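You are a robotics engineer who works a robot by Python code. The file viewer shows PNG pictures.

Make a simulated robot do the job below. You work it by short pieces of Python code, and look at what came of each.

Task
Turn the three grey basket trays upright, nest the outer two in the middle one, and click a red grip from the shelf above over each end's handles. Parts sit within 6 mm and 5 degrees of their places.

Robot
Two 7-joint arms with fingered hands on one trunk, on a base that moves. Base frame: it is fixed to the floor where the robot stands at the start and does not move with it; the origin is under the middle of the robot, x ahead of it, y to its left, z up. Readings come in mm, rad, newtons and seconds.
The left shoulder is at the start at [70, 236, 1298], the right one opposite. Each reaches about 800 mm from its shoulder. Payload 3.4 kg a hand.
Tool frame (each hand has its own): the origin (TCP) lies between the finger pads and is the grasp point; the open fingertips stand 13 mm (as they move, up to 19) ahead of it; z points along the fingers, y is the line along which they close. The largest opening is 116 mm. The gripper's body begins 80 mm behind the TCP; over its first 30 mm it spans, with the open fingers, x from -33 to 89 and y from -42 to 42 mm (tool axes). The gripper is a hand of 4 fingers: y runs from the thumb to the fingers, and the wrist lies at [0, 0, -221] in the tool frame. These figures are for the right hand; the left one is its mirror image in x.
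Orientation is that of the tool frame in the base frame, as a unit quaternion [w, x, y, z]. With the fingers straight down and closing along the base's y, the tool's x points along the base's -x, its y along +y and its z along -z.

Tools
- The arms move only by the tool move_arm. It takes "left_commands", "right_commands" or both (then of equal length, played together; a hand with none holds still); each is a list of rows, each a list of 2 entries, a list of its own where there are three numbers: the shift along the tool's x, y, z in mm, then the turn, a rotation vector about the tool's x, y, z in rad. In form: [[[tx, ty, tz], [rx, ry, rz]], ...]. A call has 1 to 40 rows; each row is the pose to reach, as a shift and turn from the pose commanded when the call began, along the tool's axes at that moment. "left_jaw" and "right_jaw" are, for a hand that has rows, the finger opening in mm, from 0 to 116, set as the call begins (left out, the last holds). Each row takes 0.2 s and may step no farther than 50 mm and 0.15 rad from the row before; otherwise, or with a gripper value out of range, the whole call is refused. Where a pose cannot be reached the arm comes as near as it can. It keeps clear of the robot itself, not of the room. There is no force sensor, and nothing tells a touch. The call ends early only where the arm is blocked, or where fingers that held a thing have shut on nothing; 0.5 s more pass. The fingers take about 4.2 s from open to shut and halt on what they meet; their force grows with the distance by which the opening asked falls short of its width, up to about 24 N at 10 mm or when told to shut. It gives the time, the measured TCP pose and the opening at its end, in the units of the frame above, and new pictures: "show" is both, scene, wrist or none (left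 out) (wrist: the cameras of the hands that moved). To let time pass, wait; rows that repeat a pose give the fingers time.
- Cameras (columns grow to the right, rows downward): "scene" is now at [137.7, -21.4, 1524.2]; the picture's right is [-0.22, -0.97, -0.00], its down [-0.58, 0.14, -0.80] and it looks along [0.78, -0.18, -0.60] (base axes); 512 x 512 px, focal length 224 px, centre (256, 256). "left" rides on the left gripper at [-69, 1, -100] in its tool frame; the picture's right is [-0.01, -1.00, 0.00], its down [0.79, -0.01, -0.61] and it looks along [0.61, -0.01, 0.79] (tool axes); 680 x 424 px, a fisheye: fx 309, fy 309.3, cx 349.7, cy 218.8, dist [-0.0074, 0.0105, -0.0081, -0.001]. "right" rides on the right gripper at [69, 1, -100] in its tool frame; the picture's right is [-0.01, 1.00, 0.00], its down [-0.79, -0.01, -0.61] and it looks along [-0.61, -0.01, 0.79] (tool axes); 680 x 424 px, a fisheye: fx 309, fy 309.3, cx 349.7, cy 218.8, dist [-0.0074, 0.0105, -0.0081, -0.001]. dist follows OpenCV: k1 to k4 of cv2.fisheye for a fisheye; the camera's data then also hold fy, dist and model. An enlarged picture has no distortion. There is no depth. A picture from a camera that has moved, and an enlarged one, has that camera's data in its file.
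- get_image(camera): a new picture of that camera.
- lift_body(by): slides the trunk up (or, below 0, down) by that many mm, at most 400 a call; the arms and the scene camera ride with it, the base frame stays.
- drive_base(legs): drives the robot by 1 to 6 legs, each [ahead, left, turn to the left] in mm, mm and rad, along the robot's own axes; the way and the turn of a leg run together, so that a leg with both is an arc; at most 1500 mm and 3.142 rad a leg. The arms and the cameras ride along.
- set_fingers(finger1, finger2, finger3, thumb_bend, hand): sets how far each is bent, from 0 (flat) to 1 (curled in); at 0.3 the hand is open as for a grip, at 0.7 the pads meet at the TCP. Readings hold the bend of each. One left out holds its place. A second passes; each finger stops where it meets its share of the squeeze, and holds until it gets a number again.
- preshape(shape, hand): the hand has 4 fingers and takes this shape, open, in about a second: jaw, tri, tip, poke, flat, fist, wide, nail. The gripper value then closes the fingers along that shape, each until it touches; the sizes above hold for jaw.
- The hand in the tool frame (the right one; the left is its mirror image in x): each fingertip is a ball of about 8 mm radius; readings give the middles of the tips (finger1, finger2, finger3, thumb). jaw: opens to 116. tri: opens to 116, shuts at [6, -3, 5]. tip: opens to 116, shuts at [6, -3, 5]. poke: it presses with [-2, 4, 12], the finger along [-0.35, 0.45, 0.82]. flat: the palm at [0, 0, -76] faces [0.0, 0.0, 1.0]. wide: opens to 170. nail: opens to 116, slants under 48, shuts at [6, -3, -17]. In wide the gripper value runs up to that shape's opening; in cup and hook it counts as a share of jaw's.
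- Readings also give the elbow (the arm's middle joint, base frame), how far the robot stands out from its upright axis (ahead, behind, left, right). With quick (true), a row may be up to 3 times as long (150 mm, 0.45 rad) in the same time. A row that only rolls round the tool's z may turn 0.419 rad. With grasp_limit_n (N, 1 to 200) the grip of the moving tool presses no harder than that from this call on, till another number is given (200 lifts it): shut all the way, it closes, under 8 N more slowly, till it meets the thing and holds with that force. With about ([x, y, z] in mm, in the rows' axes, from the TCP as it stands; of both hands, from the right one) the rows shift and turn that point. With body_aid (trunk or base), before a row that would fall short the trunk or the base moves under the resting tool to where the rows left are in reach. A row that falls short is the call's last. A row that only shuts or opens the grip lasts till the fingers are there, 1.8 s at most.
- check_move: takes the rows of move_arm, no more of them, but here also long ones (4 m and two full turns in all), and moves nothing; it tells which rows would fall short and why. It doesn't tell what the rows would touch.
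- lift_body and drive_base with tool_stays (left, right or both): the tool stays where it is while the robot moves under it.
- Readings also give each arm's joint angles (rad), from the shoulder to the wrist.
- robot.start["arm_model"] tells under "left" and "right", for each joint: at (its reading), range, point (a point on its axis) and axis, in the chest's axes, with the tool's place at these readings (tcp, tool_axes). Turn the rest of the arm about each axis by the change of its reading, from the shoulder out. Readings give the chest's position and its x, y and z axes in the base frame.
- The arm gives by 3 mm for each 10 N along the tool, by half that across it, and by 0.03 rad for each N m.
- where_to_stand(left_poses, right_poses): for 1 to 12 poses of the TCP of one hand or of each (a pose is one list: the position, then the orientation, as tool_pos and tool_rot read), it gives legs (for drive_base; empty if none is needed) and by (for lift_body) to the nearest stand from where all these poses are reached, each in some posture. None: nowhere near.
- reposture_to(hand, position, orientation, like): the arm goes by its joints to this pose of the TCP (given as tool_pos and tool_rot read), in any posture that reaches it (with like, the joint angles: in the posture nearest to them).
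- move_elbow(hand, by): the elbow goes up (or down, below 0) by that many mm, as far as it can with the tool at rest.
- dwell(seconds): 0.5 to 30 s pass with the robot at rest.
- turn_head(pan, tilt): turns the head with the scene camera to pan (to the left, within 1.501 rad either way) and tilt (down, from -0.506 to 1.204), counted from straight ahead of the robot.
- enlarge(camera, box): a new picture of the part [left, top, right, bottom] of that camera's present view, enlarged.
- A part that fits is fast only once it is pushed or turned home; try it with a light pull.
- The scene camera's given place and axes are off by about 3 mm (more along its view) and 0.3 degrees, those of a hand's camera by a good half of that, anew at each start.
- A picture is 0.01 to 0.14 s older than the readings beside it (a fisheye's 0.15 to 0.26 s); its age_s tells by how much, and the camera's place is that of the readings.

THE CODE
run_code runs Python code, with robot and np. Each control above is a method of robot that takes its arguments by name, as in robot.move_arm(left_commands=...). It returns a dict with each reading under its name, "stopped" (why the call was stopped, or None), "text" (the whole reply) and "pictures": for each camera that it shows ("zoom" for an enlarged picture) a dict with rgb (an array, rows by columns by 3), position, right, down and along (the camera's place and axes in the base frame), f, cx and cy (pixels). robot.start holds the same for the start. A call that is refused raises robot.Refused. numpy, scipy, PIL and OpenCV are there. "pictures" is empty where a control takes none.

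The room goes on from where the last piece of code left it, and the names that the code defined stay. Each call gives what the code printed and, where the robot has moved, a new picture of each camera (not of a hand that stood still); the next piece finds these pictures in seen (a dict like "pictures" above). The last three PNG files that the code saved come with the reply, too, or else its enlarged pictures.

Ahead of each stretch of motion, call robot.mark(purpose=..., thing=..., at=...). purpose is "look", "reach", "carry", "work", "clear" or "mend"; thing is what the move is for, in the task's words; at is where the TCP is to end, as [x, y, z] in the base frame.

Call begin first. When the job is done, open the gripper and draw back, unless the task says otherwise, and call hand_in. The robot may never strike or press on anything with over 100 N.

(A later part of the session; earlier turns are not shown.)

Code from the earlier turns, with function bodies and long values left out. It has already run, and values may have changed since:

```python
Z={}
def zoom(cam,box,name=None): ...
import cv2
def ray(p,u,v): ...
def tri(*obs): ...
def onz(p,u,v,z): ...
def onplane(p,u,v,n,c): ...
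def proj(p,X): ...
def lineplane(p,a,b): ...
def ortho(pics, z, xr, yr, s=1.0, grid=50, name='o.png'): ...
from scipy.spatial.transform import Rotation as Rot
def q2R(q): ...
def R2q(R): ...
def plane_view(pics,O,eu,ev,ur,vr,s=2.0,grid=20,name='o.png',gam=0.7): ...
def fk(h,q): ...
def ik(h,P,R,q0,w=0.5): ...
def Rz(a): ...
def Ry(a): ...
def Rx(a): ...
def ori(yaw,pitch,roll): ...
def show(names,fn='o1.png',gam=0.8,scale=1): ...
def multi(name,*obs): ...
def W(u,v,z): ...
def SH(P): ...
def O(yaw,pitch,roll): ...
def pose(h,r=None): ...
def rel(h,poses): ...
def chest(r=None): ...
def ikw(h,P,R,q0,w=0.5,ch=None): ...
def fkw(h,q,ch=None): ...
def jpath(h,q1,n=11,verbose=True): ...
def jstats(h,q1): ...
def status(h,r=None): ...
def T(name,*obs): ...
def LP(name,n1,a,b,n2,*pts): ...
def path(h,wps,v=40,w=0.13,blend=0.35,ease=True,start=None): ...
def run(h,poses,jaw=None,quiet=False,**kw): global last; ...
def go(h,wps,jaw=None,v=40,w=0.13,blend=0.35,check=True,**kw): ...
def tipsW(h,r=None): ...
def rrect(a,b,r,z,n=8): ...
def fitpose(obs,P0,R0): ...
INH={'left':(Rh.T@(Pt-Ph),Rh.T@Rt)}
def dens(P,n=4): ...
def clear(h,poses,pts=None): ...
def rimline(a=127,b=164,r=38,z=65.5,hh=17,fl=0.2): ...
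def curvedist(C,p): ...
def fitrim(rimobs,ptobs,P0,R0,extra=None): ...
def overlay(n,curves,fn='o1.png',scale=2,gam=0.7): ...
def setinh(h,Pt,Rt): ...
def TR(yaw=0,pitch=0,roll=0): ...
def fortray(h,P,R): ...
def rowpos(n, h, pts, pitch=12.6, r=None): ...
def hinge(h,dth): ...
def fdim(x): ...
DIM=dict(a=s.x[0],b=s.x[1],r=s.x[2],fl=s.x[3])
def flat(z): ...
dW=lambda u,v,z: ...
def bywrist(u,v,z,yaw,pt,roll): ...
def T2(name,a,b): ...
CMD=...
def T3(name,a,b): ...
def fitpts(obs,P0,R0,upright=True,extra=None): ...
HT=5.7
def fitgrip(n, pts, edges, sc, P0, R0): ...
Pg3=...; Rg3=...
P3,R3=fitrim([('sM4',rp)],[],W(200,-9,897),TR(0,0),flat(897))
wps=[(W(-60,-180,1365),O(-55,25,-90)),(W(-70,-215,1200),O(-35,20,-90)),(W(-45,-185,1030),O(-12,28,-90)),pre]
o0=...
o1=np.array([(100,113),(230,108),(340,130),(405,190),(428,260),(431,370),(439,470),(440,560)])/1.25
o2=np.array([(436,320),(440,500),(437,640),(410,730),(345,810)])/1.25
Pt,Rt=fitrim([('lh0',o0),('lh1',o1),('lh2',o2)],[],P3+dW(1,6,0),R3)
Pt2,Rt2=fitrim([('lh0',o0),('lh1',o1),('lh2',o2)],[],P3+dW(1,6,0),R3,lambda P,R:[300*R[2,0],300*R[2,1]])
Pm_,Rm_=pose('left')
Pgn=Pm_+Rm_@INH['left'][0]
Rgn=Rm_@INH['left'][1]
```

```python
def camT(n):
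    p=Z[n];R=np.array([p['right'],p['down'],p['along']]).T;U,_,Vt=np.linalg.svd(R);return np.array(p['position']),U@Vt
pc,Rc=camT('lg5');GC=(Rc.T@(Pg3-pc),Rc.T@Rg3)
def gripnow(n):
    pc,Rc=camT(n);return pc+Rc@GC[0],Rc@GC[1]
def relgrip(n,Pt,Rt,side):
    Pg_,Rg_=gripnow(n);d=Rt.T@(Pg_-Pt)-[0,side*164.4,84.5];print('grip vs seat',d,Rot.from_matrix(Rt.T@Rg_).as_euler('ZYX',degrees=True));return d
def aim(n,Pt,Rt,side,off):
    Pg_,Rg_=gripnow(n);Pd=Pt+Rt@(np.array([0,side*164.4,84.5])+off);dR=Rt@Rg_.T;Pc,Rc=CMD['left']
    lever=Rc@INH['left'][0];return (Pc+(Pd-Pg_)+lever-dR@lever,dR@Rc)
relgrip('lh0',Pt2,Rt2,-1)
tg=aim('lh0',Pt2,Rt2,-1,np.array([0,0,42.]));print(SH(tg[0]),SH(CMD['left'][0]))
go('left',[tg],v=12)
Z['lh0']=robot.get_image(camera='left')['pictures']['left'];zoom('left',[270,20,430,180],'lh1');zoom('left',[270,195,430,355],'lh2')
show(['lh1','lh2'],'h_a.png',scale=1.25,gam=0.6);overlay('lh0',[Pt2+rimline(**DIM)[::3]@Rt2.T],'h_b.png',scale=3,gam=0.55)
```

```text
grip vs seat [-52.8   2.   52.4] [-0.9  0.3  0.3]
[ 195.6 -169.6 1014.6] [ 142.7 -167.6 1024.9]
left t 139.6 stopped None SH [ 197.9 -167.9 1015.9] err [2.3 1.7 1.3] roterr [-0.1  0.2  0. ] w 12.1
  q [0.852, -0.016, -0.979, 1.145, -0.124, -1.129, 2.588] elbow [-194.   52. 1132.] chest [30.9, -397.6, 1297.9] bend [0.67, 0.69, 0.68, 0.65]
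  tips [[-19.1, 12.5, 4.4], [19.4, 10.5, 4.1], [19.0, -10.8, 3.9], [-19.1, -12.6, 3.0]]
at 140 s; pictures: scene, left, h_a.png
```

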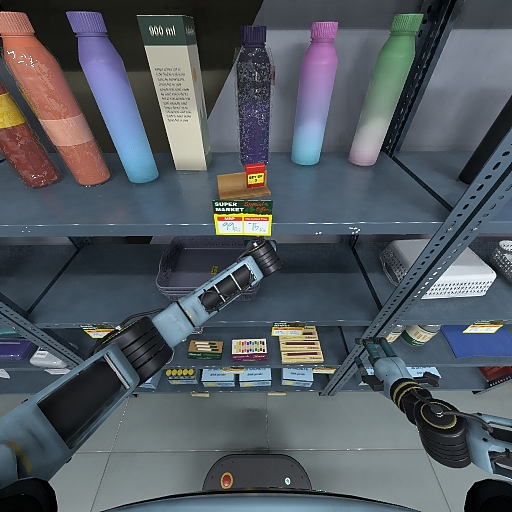

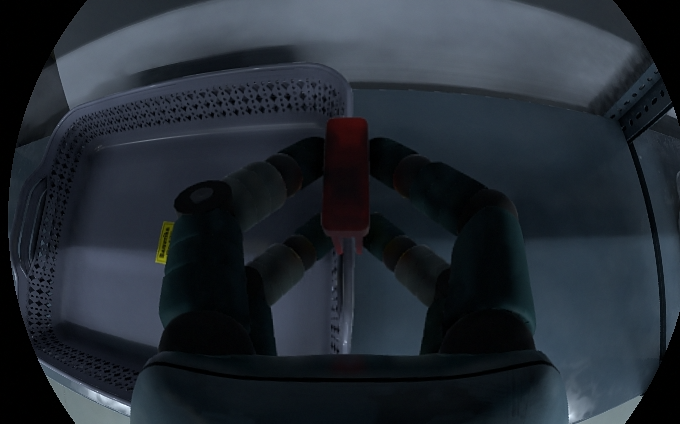

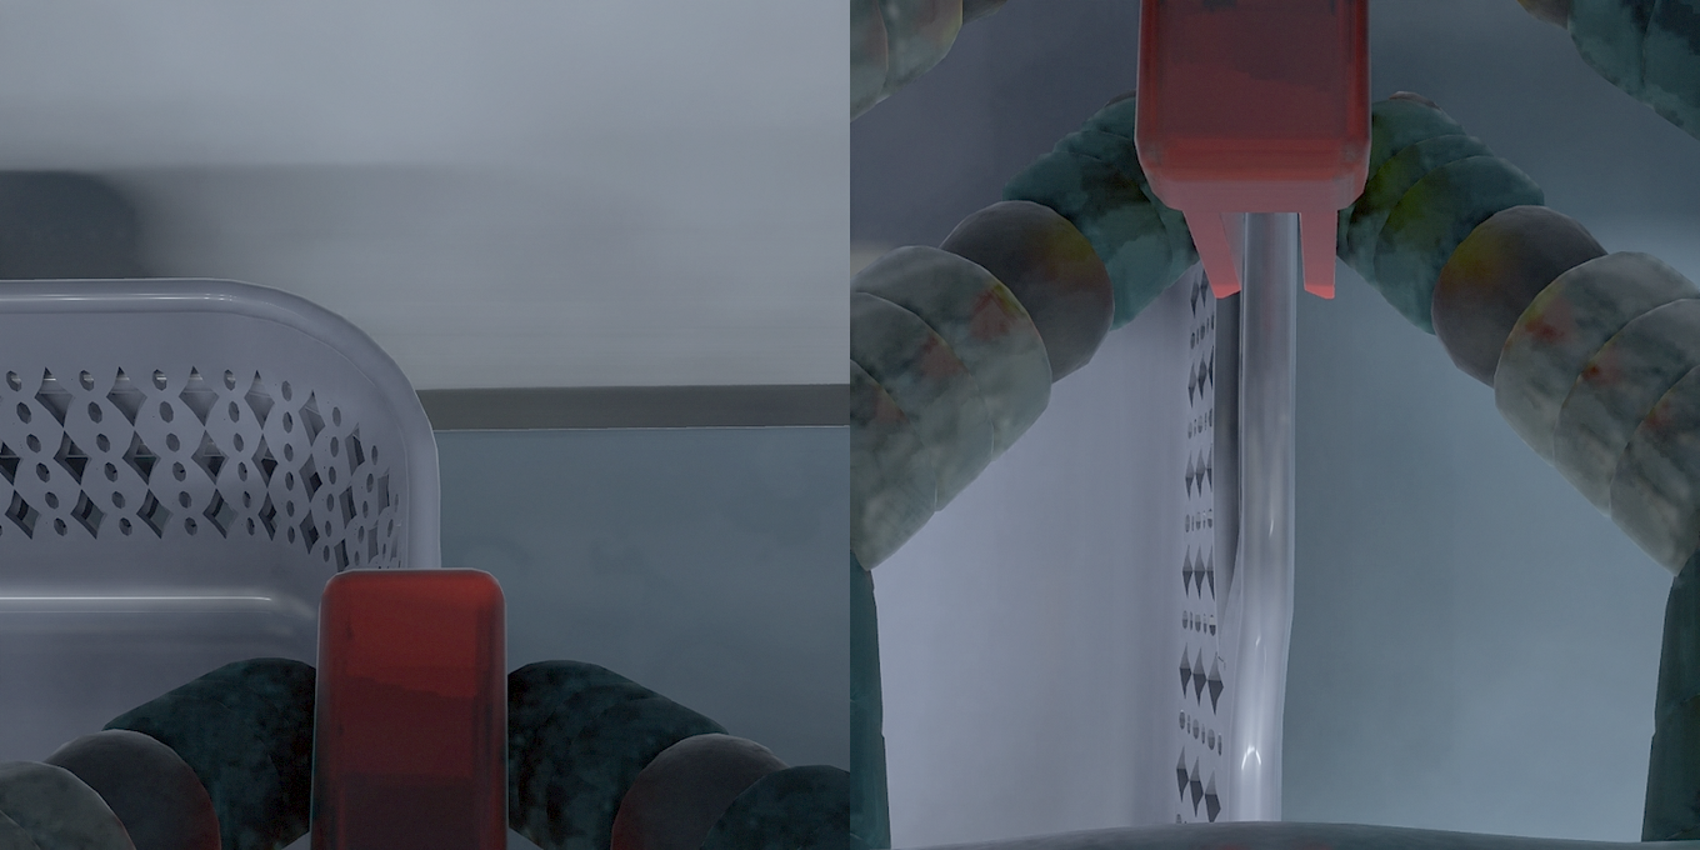

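View /workdir/runs/start0/h_b.png

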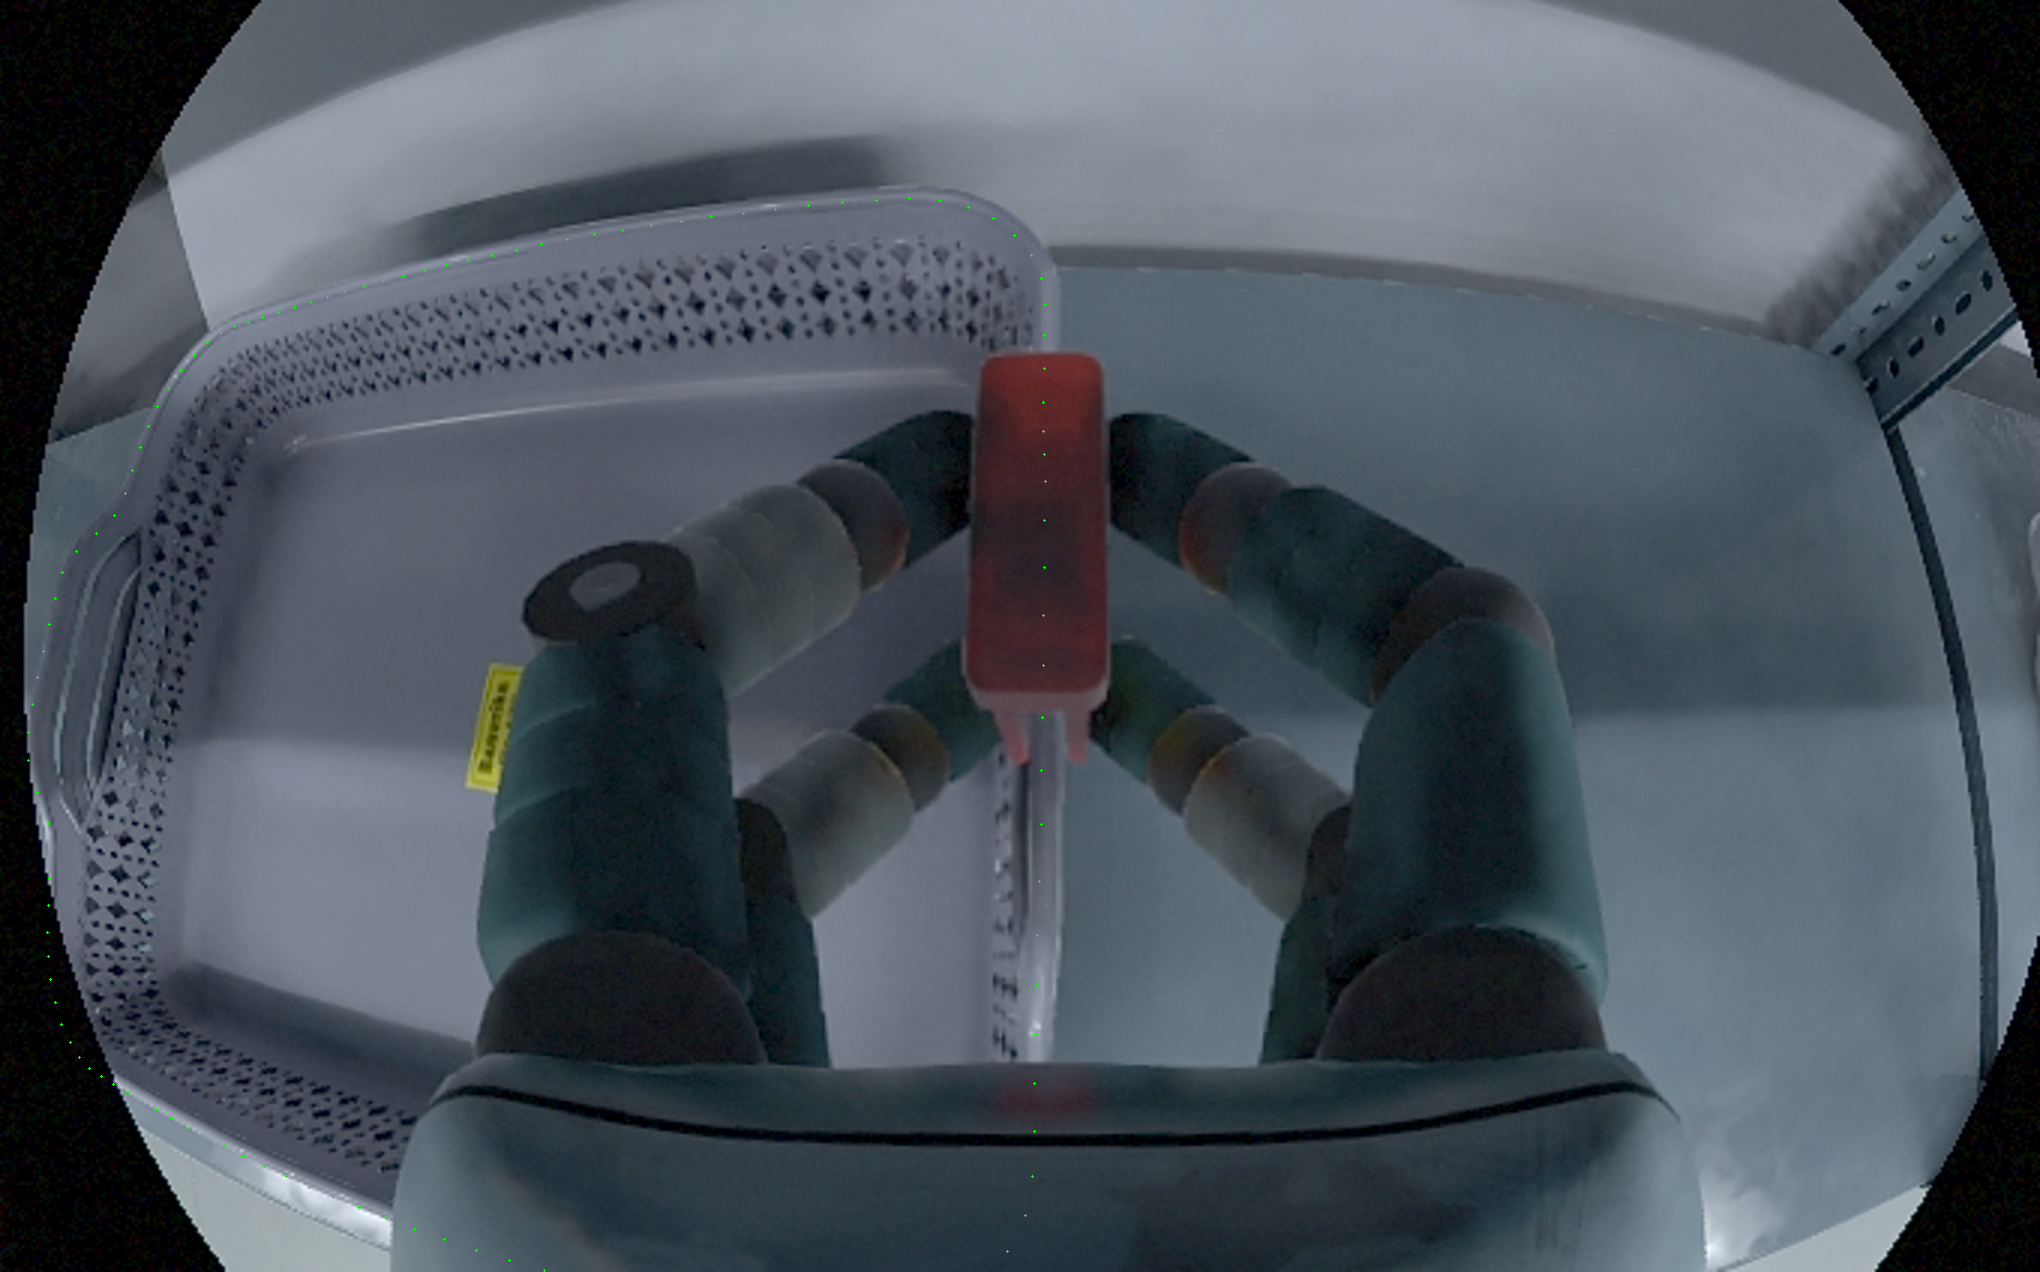

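```python
o0=np.array([(400,275),(600,230),(800,202),(220,335),(160,410),(60,600),(38,720),(160,1110),(260,1168),(360,1215)])/3
o1=np.array([(100,296),(220,297),(330,325),(400,395),(423,470),(425,550)])/1.25
o2=np.array([(420,320),(418,480),(407,780)])/1.25
Pt2,Rt2=fitrim([('lh0',o0),('lh1',o1),('lh2',o2)],[],Pt2,Rt2,lambda P,R:[300*R[2,0],300*R[2,1]])
d=relgrip('lh0',Pt2,Rt2,-1)
for uv in [(135,537),(85,822)]: print(Rt2.T@(onplane(Z['lh0'],uv[0]/3,uv[1]/3,Rt2[:,1],Rt2[:,1]@Pt2+160)-Pt2))
robot.mark(purpose='work',thing='red grip',at=[float(x) for x in CMD['left'][0]-[0,0,43]])
Ph,Rh=CMD['left'];dx=np.clip(-d[0],-3,3)
go('left',[(Ph+dW(dx,0.3,-5),Rh),(Ph+dW(dx,0.6,-32),Rh)],v=4)
Z['lh0']=robot.get_image(camera='left')['pictures']['left'];zoom('left',[270,195,430,355],'lh2');show(['lh2'],'h_c.png',scale=1.25,gam=0.6);relgrip('lh0',Pt2,Rt2,-1)
```

```text
tray [201.9  -4.8 894.3] yaw,pitch,roll [ 0.2 -0.1 -0.5] res [ 0.2  0.7  0.8 -0.4 -0.8 -1.2 -2.3 -0.7  0.8  1.6  0.2 -0.1  0.8  0.2 -0.2  0.1 -0.3 -0.1 -0.6  0.3 -2.4]
grip vs seat [ 0.5 -0.1 41.2] [ 0.2 -0.1  0. ]
[ 51.5 160.   56.4]
[-49.5 160.   52.8]
left t 141.9 stopped None SH [ 197.8 -167.3  982.6] err [ 2.7  1.7 -0. ] roterr [-0.   0.1 -0.1] w 12.0
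  q [0.836, -0.031, -1.014, 1.054, -0.157, -1.047, 2.648] elbow [-197.   49. 1128.] chest [30.8, -397.3, 1298.9] bend [0.67, 0.69, 0.68, 0.65]
  tips [[-19.1, 12.5, 4.4], [19.4, 10.5, 4.1], [18.9, -12.0, 4.2], [-19.1, -12.6, 3.0]]
grip vs seat [ 0.9 -0.1  8.9] [ 0.1 -0.1  0.1]
at 142 s; pictures: scene, left, h_c.png
```

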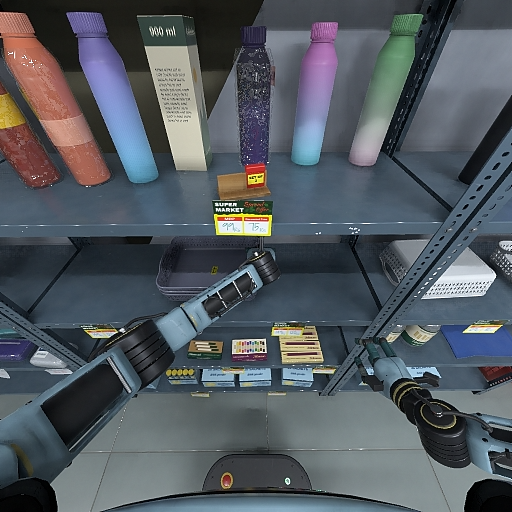

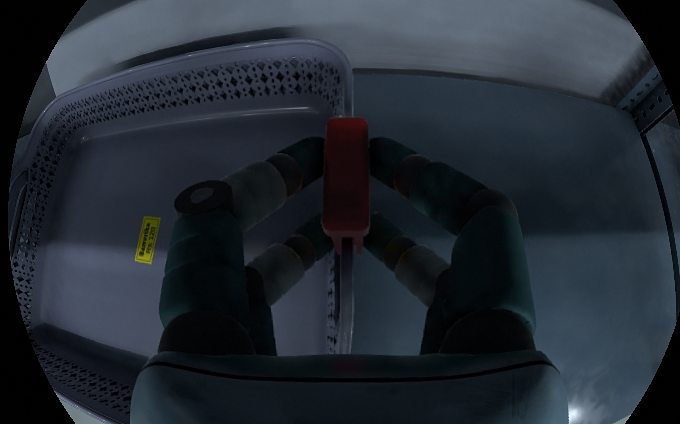

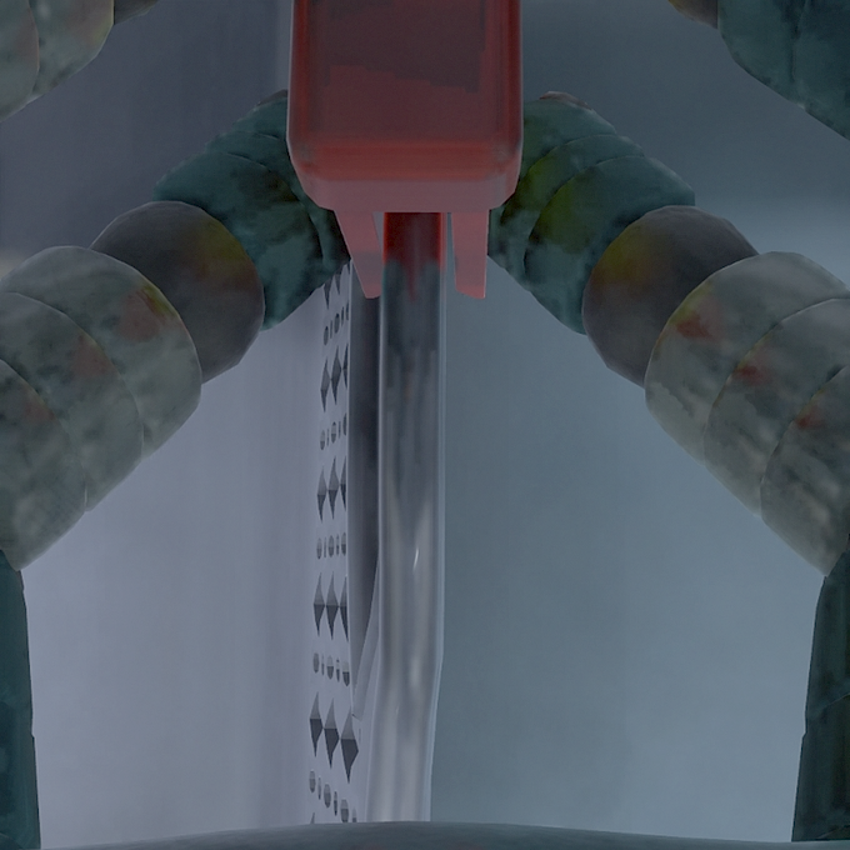

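```python
def peek(fn,side=-1):
    Z['lh0']=robot.get_image(camera='left')['pictures']['left'];zoom('left',[270,195,430,355],'lh2');zoom('left',[270,20,430,180],'lh1');show(['lh1','lh2'],fn,scale=1.0,gam=0.6);return relgrip('lh0',Pt2,Rt2,side)
Ph,Rh=CMD['left']
run('left',[(Ph+dW(-0.5,0,-z),Rh) for z in (3,6,8.5,10.5,12,13.5)])
peek('h_d.png')
```

```text
left t 143.5 stopped None SH [ 197.7 -167.   973. ] err [3.1 2.  3.9] roterr [ 0.  -0.1  0.1] w 12.0
  q [0.826, -0.044, -1.018, 1.014, -0.18, -1.014, 2.667] elbow [-198.   42. 1127.] chest [30.3, -397.2, 1299.6] bend [0.67, 0.69, 0.68, 0.65]
  tips [[-19.1, 12.5, 4.4], [19.4, 10.5, 4.1], [19.4, -11.1, 4.2], [-19.1, -12.6, 3.0]]
grip vs seat [ 0.3  0.9 -1. ] [ 0.1 -0.4  0.2]
at 143 s; pictures: scene, left, h_d.png
```

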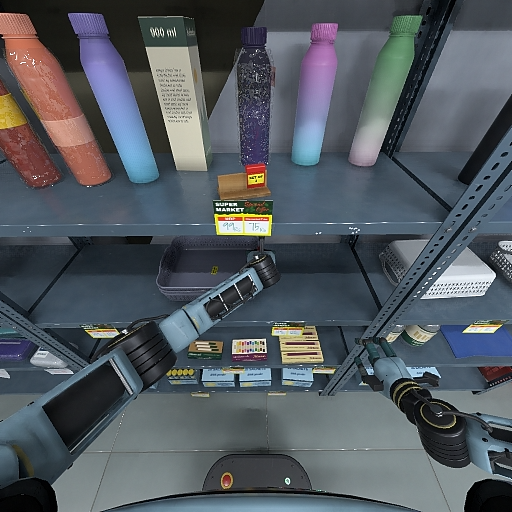

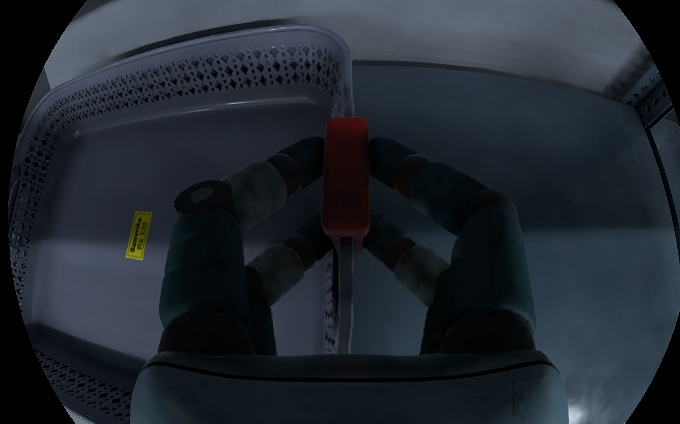

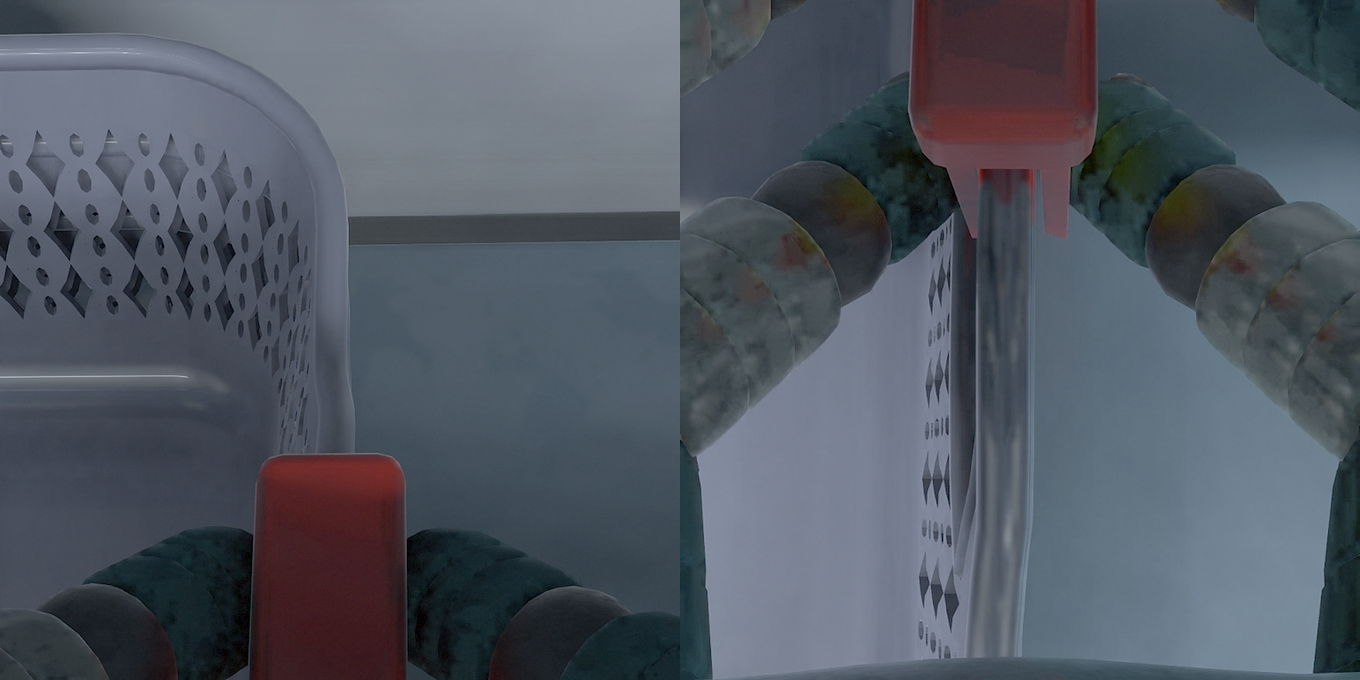

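```python
zoom('scene',[140,215,275,350],'sM5');a=overlay('sM5',[P3+rimline(**DIM)[::3]@R3.T],None);b=overlay('sM4',[P3+rimline(**DIM)[::3]@R3.T],None)
show([a.crop((60,120,620,720)),b.crop((60,120,620,720))],'h_e.png',gam=1,scale=1.4)
overlay('lh0',[Pt2+rimline(**DIM)[::3]@Rt2.T],'h_f.png',scale=2,gam=0.55)
```

```text
at 143 s; pictures: h_e.png, h_f.png
```

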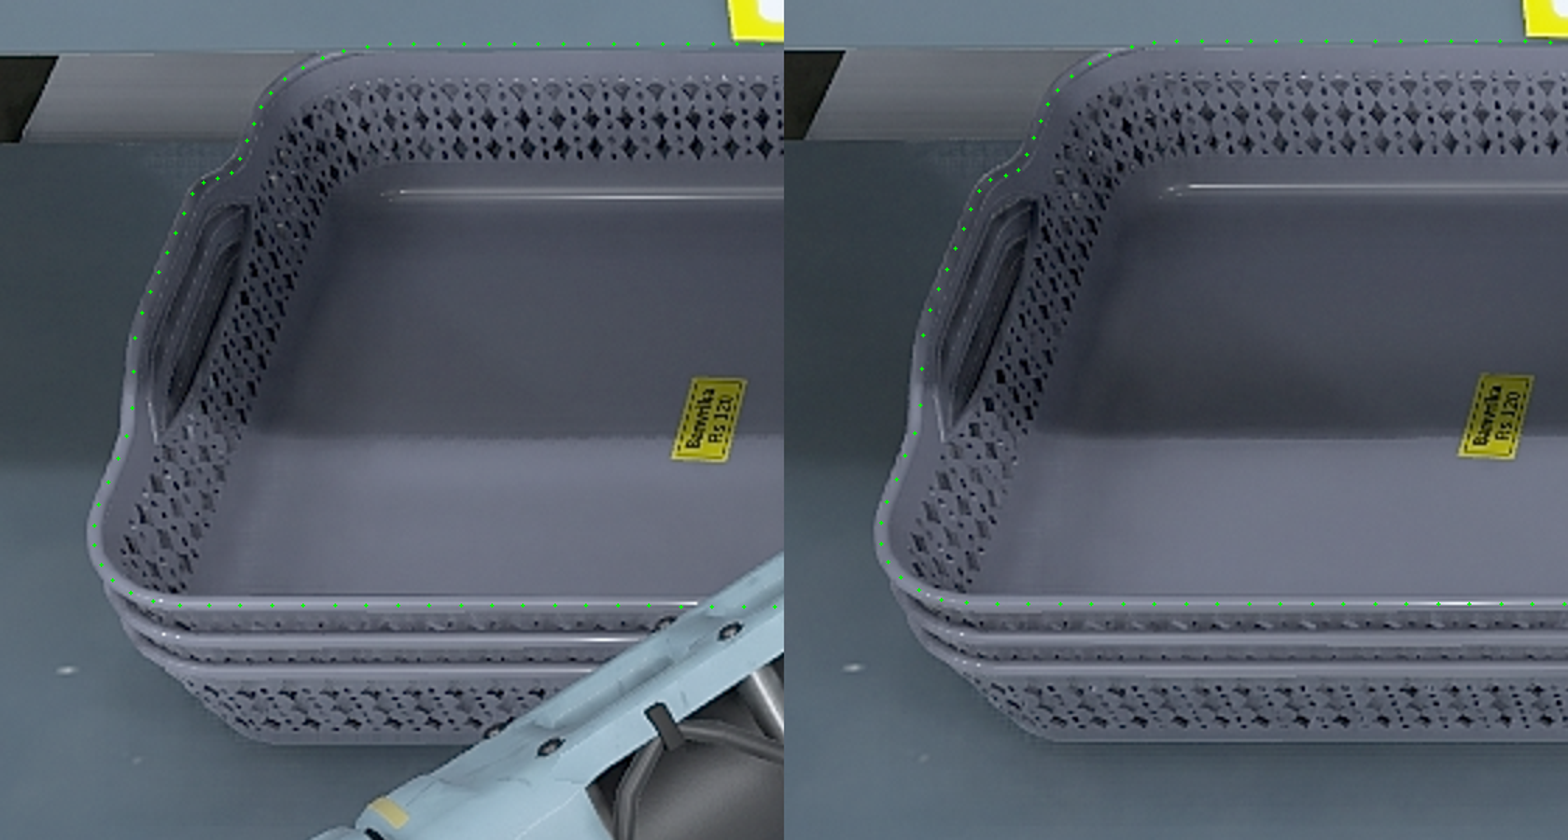

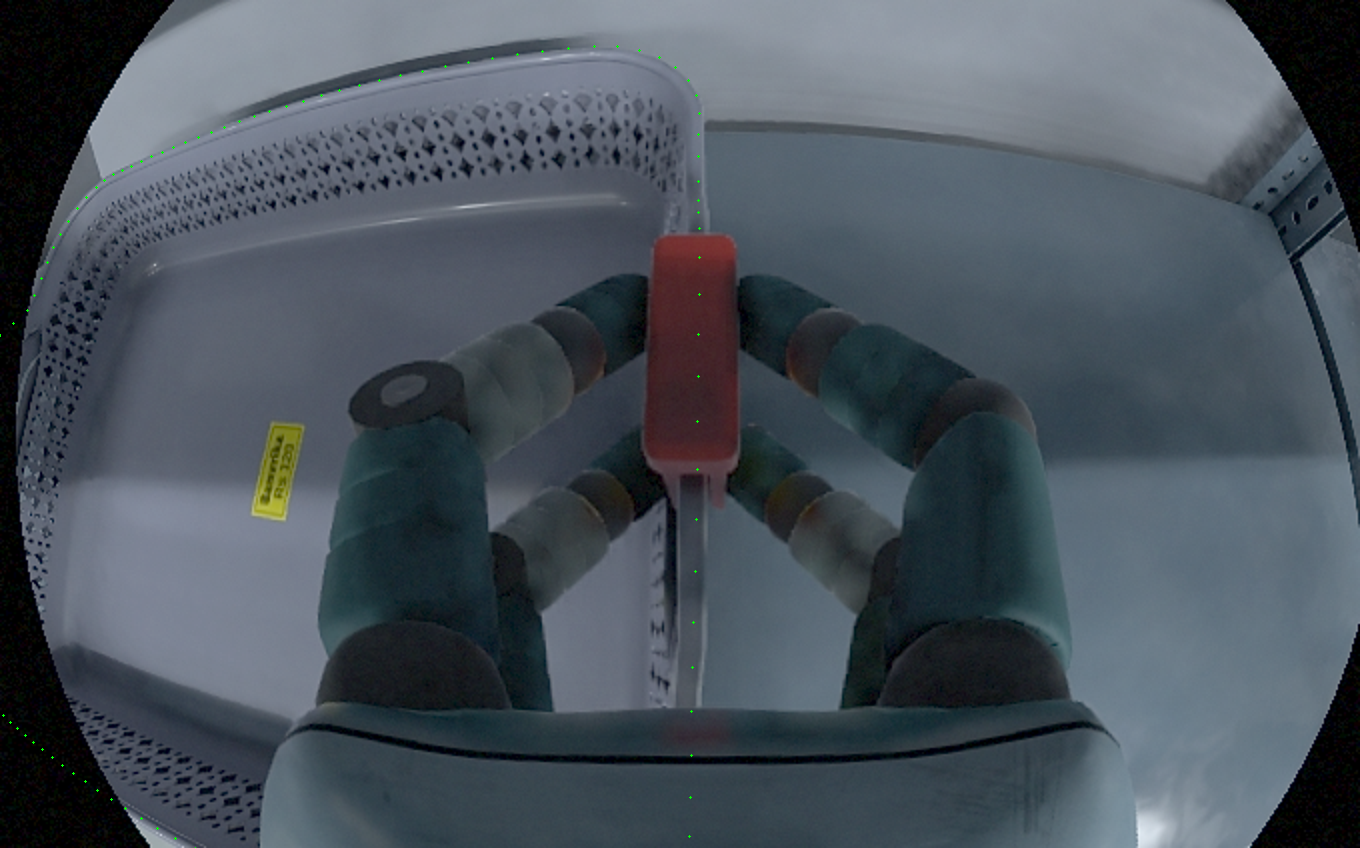

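```python
Z['p0']=Z['lh0'];Z['p0z']=Z['lh1']
Ph,Rh=CMD['left']
run('left',[(Ph+dW(0,0,-z),Rh) for z in (1.5,3)])
peek('h_g.png');Z['p1']=Z['lh0']
```

```text
left t 144.4 stopped None SH [ 195.8 -169.2  970.5] err [ 1.1 -0.2  4.4] roterr [-0.   0.  -0.1] w 12.1
  q [0.824, -0.044, -1.018, 1.009, -0.182, -1.007, 2.669] elbow [-200.   42. 1126.] chest [30.2, -397.4, 1299.5] bend [0.67, 0.69, 0.68, 0.65]
  tips [[-19.1, 12.5, 4.4], [19.4, 10.5, 4.1], [19.4, -11.1, 4.2], [-19.1, -12.6, 3.0]]
grip vs seat [-0.7  1.5 -2. ] [ 0.1 -0.3  0.2]
at 144 s; pictures: scene, h_g.png
```

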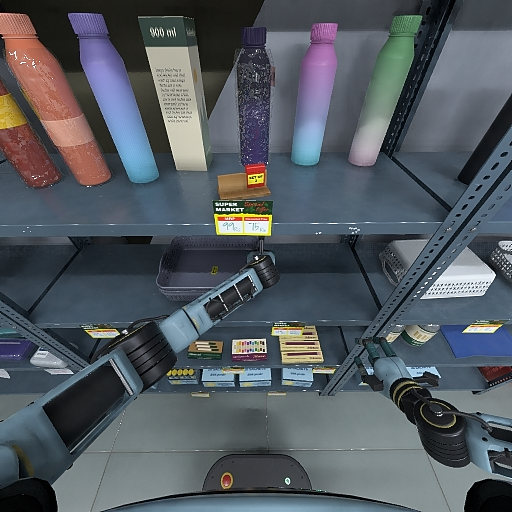

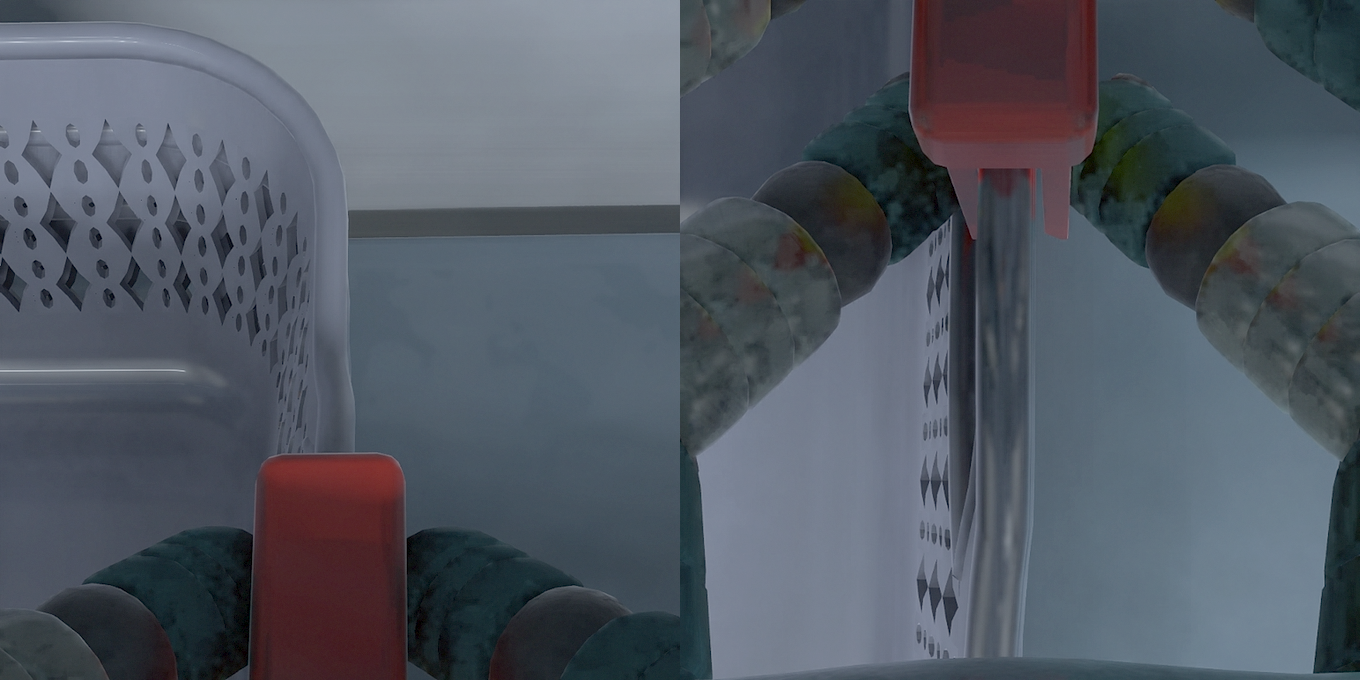

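```python
def shift(a,b,box):
    x0,y0,x1,y1=box;g=lambda p:cv2.cvtColor(np.ascontiguousarray(p['rgb']),cv2.COLOR_RGB2GRAY).astype(np.float32)
    A,B=g(a),g(b);m=cv2.matchTemplate(B[max(0,y0-40):y1+40,max(0,x0-15):x1+15],A[y0:y1,x0:x1],cv2.TM_CCOEFF_NORMED);_,c,_,l=cv2.minMaxLoc(m)
    return l[0]-min(15,x0),l[1]-min(40,y0),round(c,2)
prev=Z['lh1'];Ph,Rh=CMD['left']
run('left',[(Ph+dW(0,0,-z),Rh) for z in (1.5,3)])
peek('h_h.png');print('tray',shift(prev,Z['lh1'],(30,100,250,400)),'shelf',shift(prev,Z['lh1'],(420,170,640,280)),'grip',shift(prev,Z['lh1'],(360,440,440,520)))
```

```text
left t 145.1 stopped None SH [ 196.  -168.3  969.5] err [1.4 0.7 6.4] roterr [-0.  -0.2 -0.1] w 12.1
  q [0.822, -0.047, -1.018, 1.002, -0.187, -1.0, 2.672] elbow [-197.   41. 1126.] chest [28.8, -396.8, 1297.7] bend [0.67, 0.69, 0.68, 0.65]
  tips [[-19.1, 12.5, 4.4], [19.4, 10.5, 4.1], [19.4, -11.1, 4.2], [-19.1, -12.6, 3.0]]
grip vs seat [ 0.6  0.2 -2.8] [ 0.  -0.6  0. ]
tray (0, -1, 0.99) shelf (-15, 0, 1.0) grip (0, -1, 0.97)
at 145 s; pictures: scene, h_h.png
```

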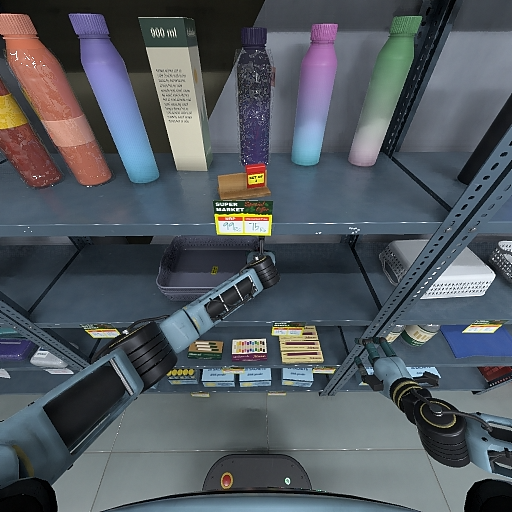

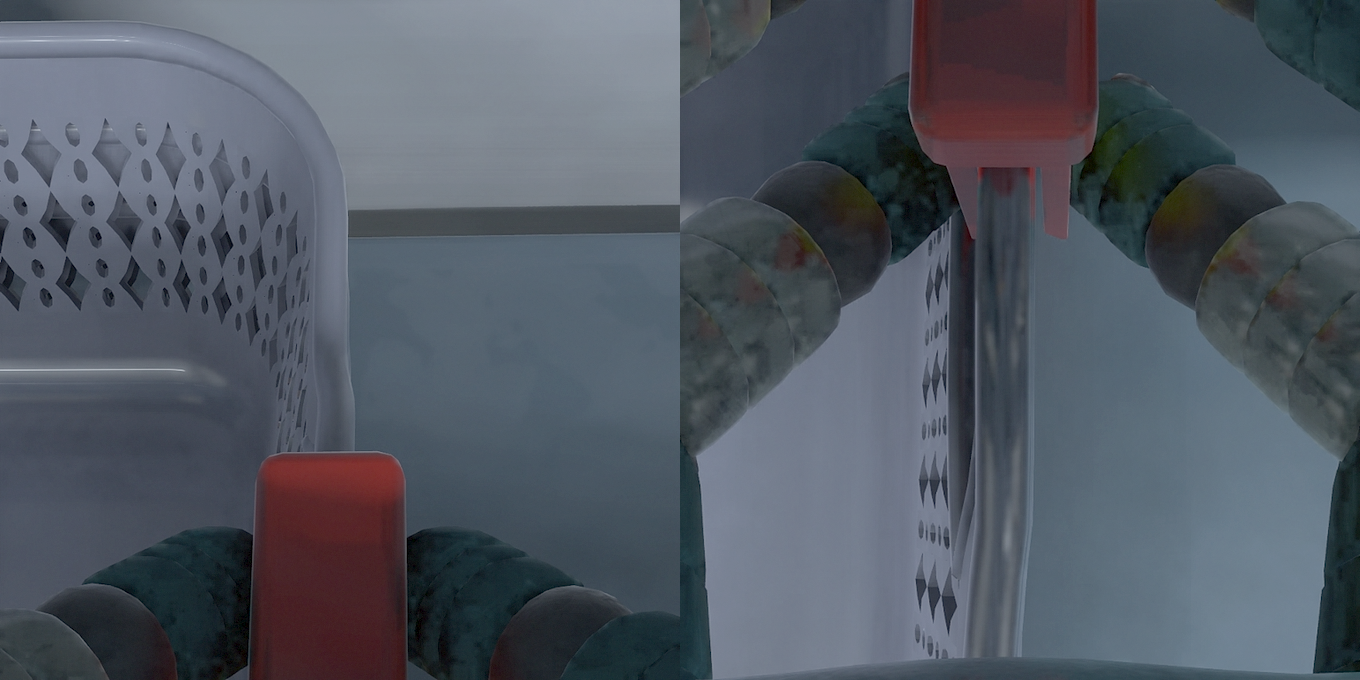

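```python
prev=Z['lh1'];prev2=Z['lh2'];Ph,Rh=CMD['left'];PRESS=(Ph.copy(),Rh.copy())
run('left',[(Ph+dW(0,0,z),Rh) for z in (4,8,10.5,12)])
peek('h_i.png');print('tray',shift(prev,Z['lh1'],(30,100,250,400)),'shelf',shift(prev,Z['lh1'],(420,170,640,280)),'grip',shift(prev,Z['lh1'],(360,440,440,520)),'wall',shift(prev2,Z['lh2'],(225,330,290,650)))
zoom('right',[190,180,330,380],'rside');show(['rside'],'h_j.png',gam=0.55,scale=1.5)
```

```text
left t 146.3 stopped None SH [ 197.4 -167.2  975.4] err [2.8 1.8 0.3] roterr [-0.1  0.2  0. ] w 12.1
  q [0.82, -0.035, -1.007, 1.042, -0.175, -1.03, 2.653] elbow [-197.   45. 1123.] chest [30.8, -397.7, 1299.1] bend [0.67, 0.69, 0.68, 0.65]
  tips [[-19.1, 12.5, 4.4], [19.4, 10.5, 4.1], [19.0, -11.7, 4.1], [-19.0, -12.9, 4.3]]
grip vs seat [-0.2  1.6  1.4] [ 0.1 -0.1  0.1]
tray (10, 12, 0.91) shelf (-12, 7, 0.99) grip (1, 3, 0.91) wall (12, -1, 0.91)
at 146 s; pictures: scene, left, h_i.png, h_j.png
```

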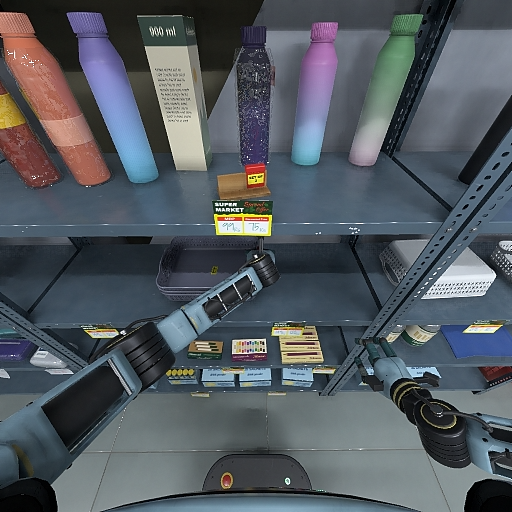

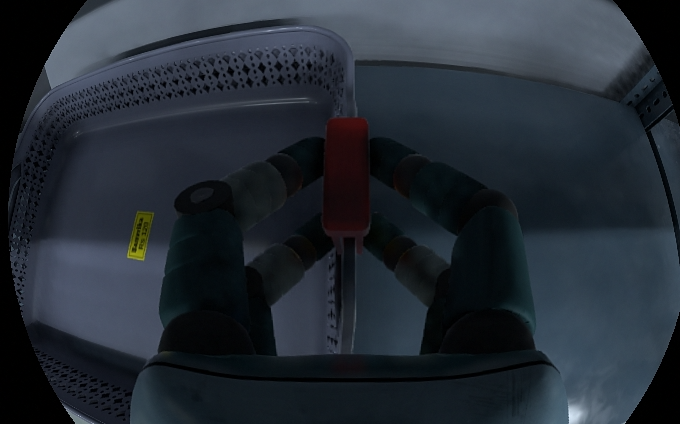

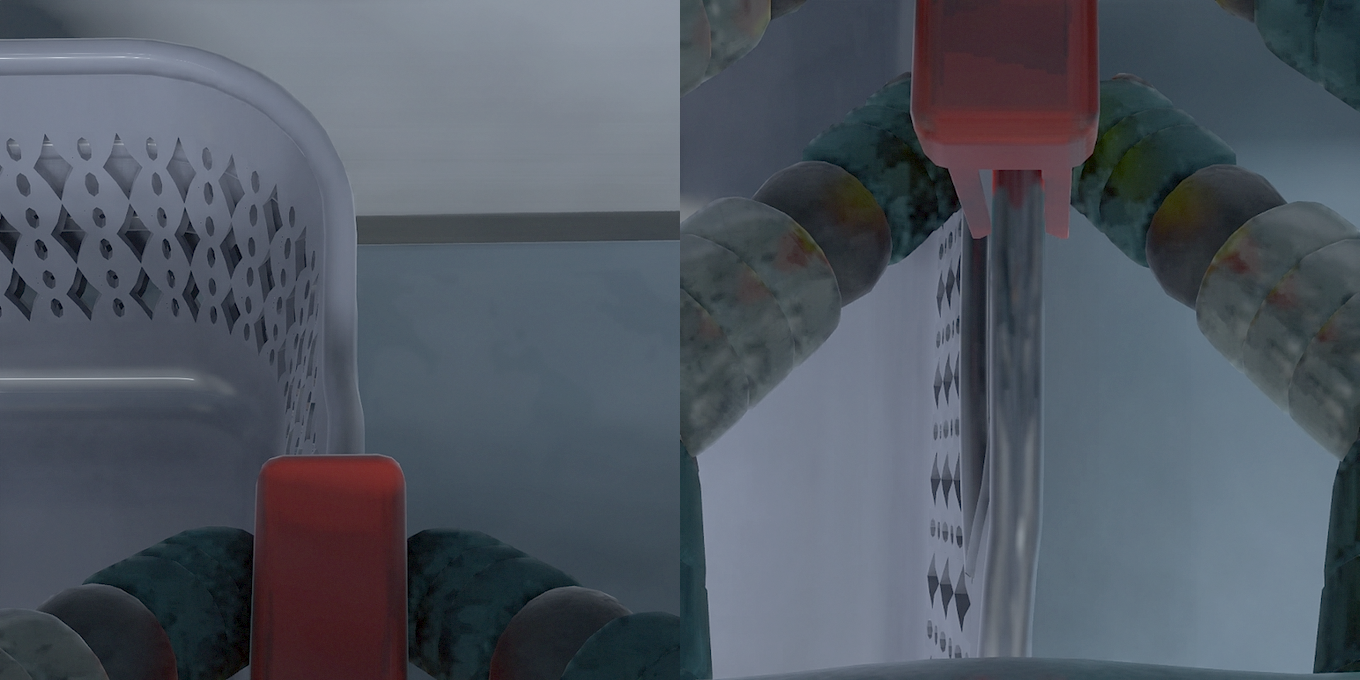

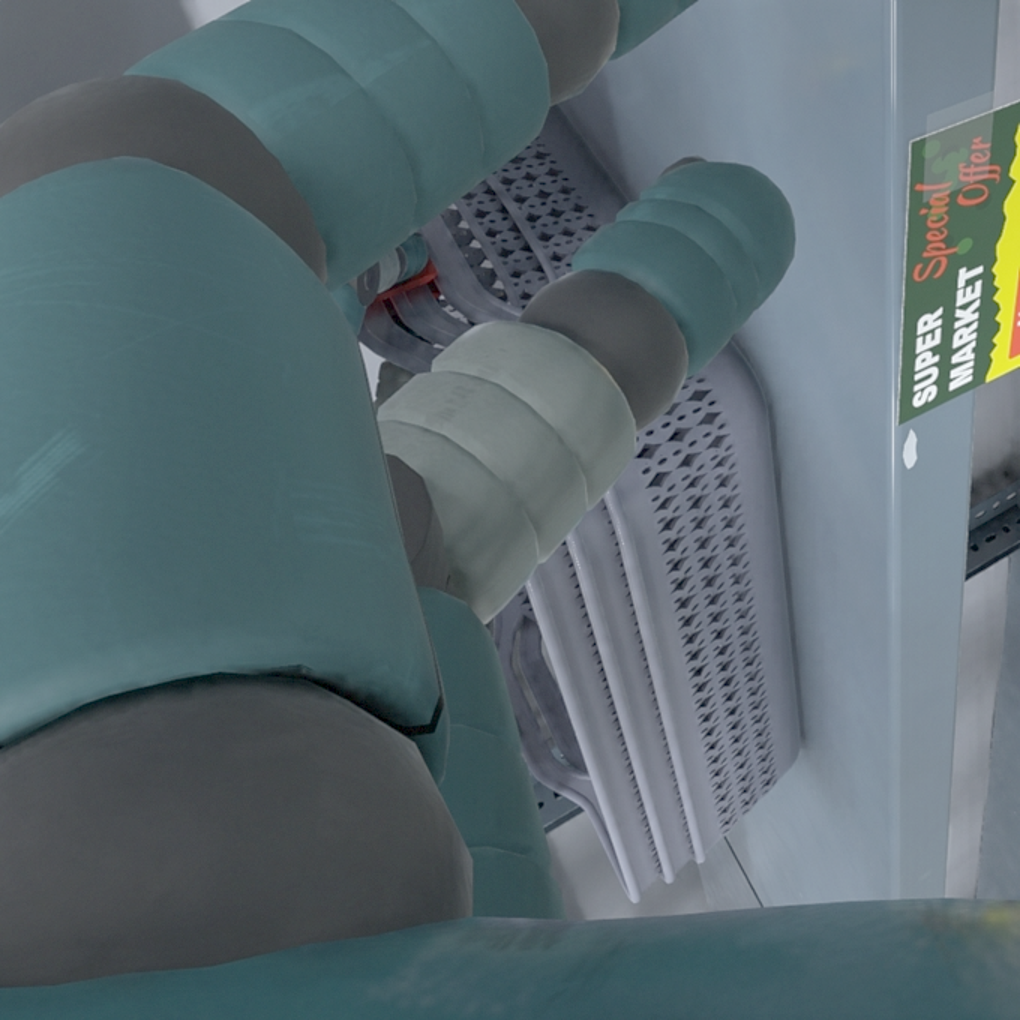

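```python
prev=Z['lh1'];prev2=Z['lh2'];Ph,Rh=CMD['left'];pr=Z['rside']
run('left',[(Ph+dW(0,0,z),Rh) for z in (2.5,5)])
peek('h_k.png');print('tray',shift(prev,Z['lh1'],(30,100,250,400)),'shelf',shift(prev,Z['lh1'],(420,170,640,280)),'grip',shift(prev,Z['lh1'],(360,440,440,520)),'wall',shift(prev2,Z['lh2'],(225,330,290,650)))
zoom('right',[190,180,330,380],'rside');show([pr,'rside'],'h_l.png',gam=0.55,scale=1.2)
```

```text
left t 147.2 stopped None SH [ 197.2 -167.3  980.1] err [ 2.6  1.7 -0. ] roterr [0.  0.2 0.1] w 12.1
  q [0.824, -0.035, -1.004, 1.052, -0.171, -1.042, 2.644] elbow [-201.   46. 1122.] chest [30.9, -397.7, 1299.2] bend [0.67, 0.69, 0.68, 0.65]
  tips [[-19.1, 12.5, 4.4], [19.4, 10.5, 4.1], [19.0, -11.7, 4.1], [-19.0, -12.9, 4.3]]
grip vs seat [0.  0.1 6.6] [ 0.2 -0.1  0.1]
tray (4, 15, 0.87) shelf (15, 14, 0.99) grip (0, 0, 0.97) wall (2, -6, 0.88)
at 147 s; pictures: scene, left, h_k.png, h_l.png
```

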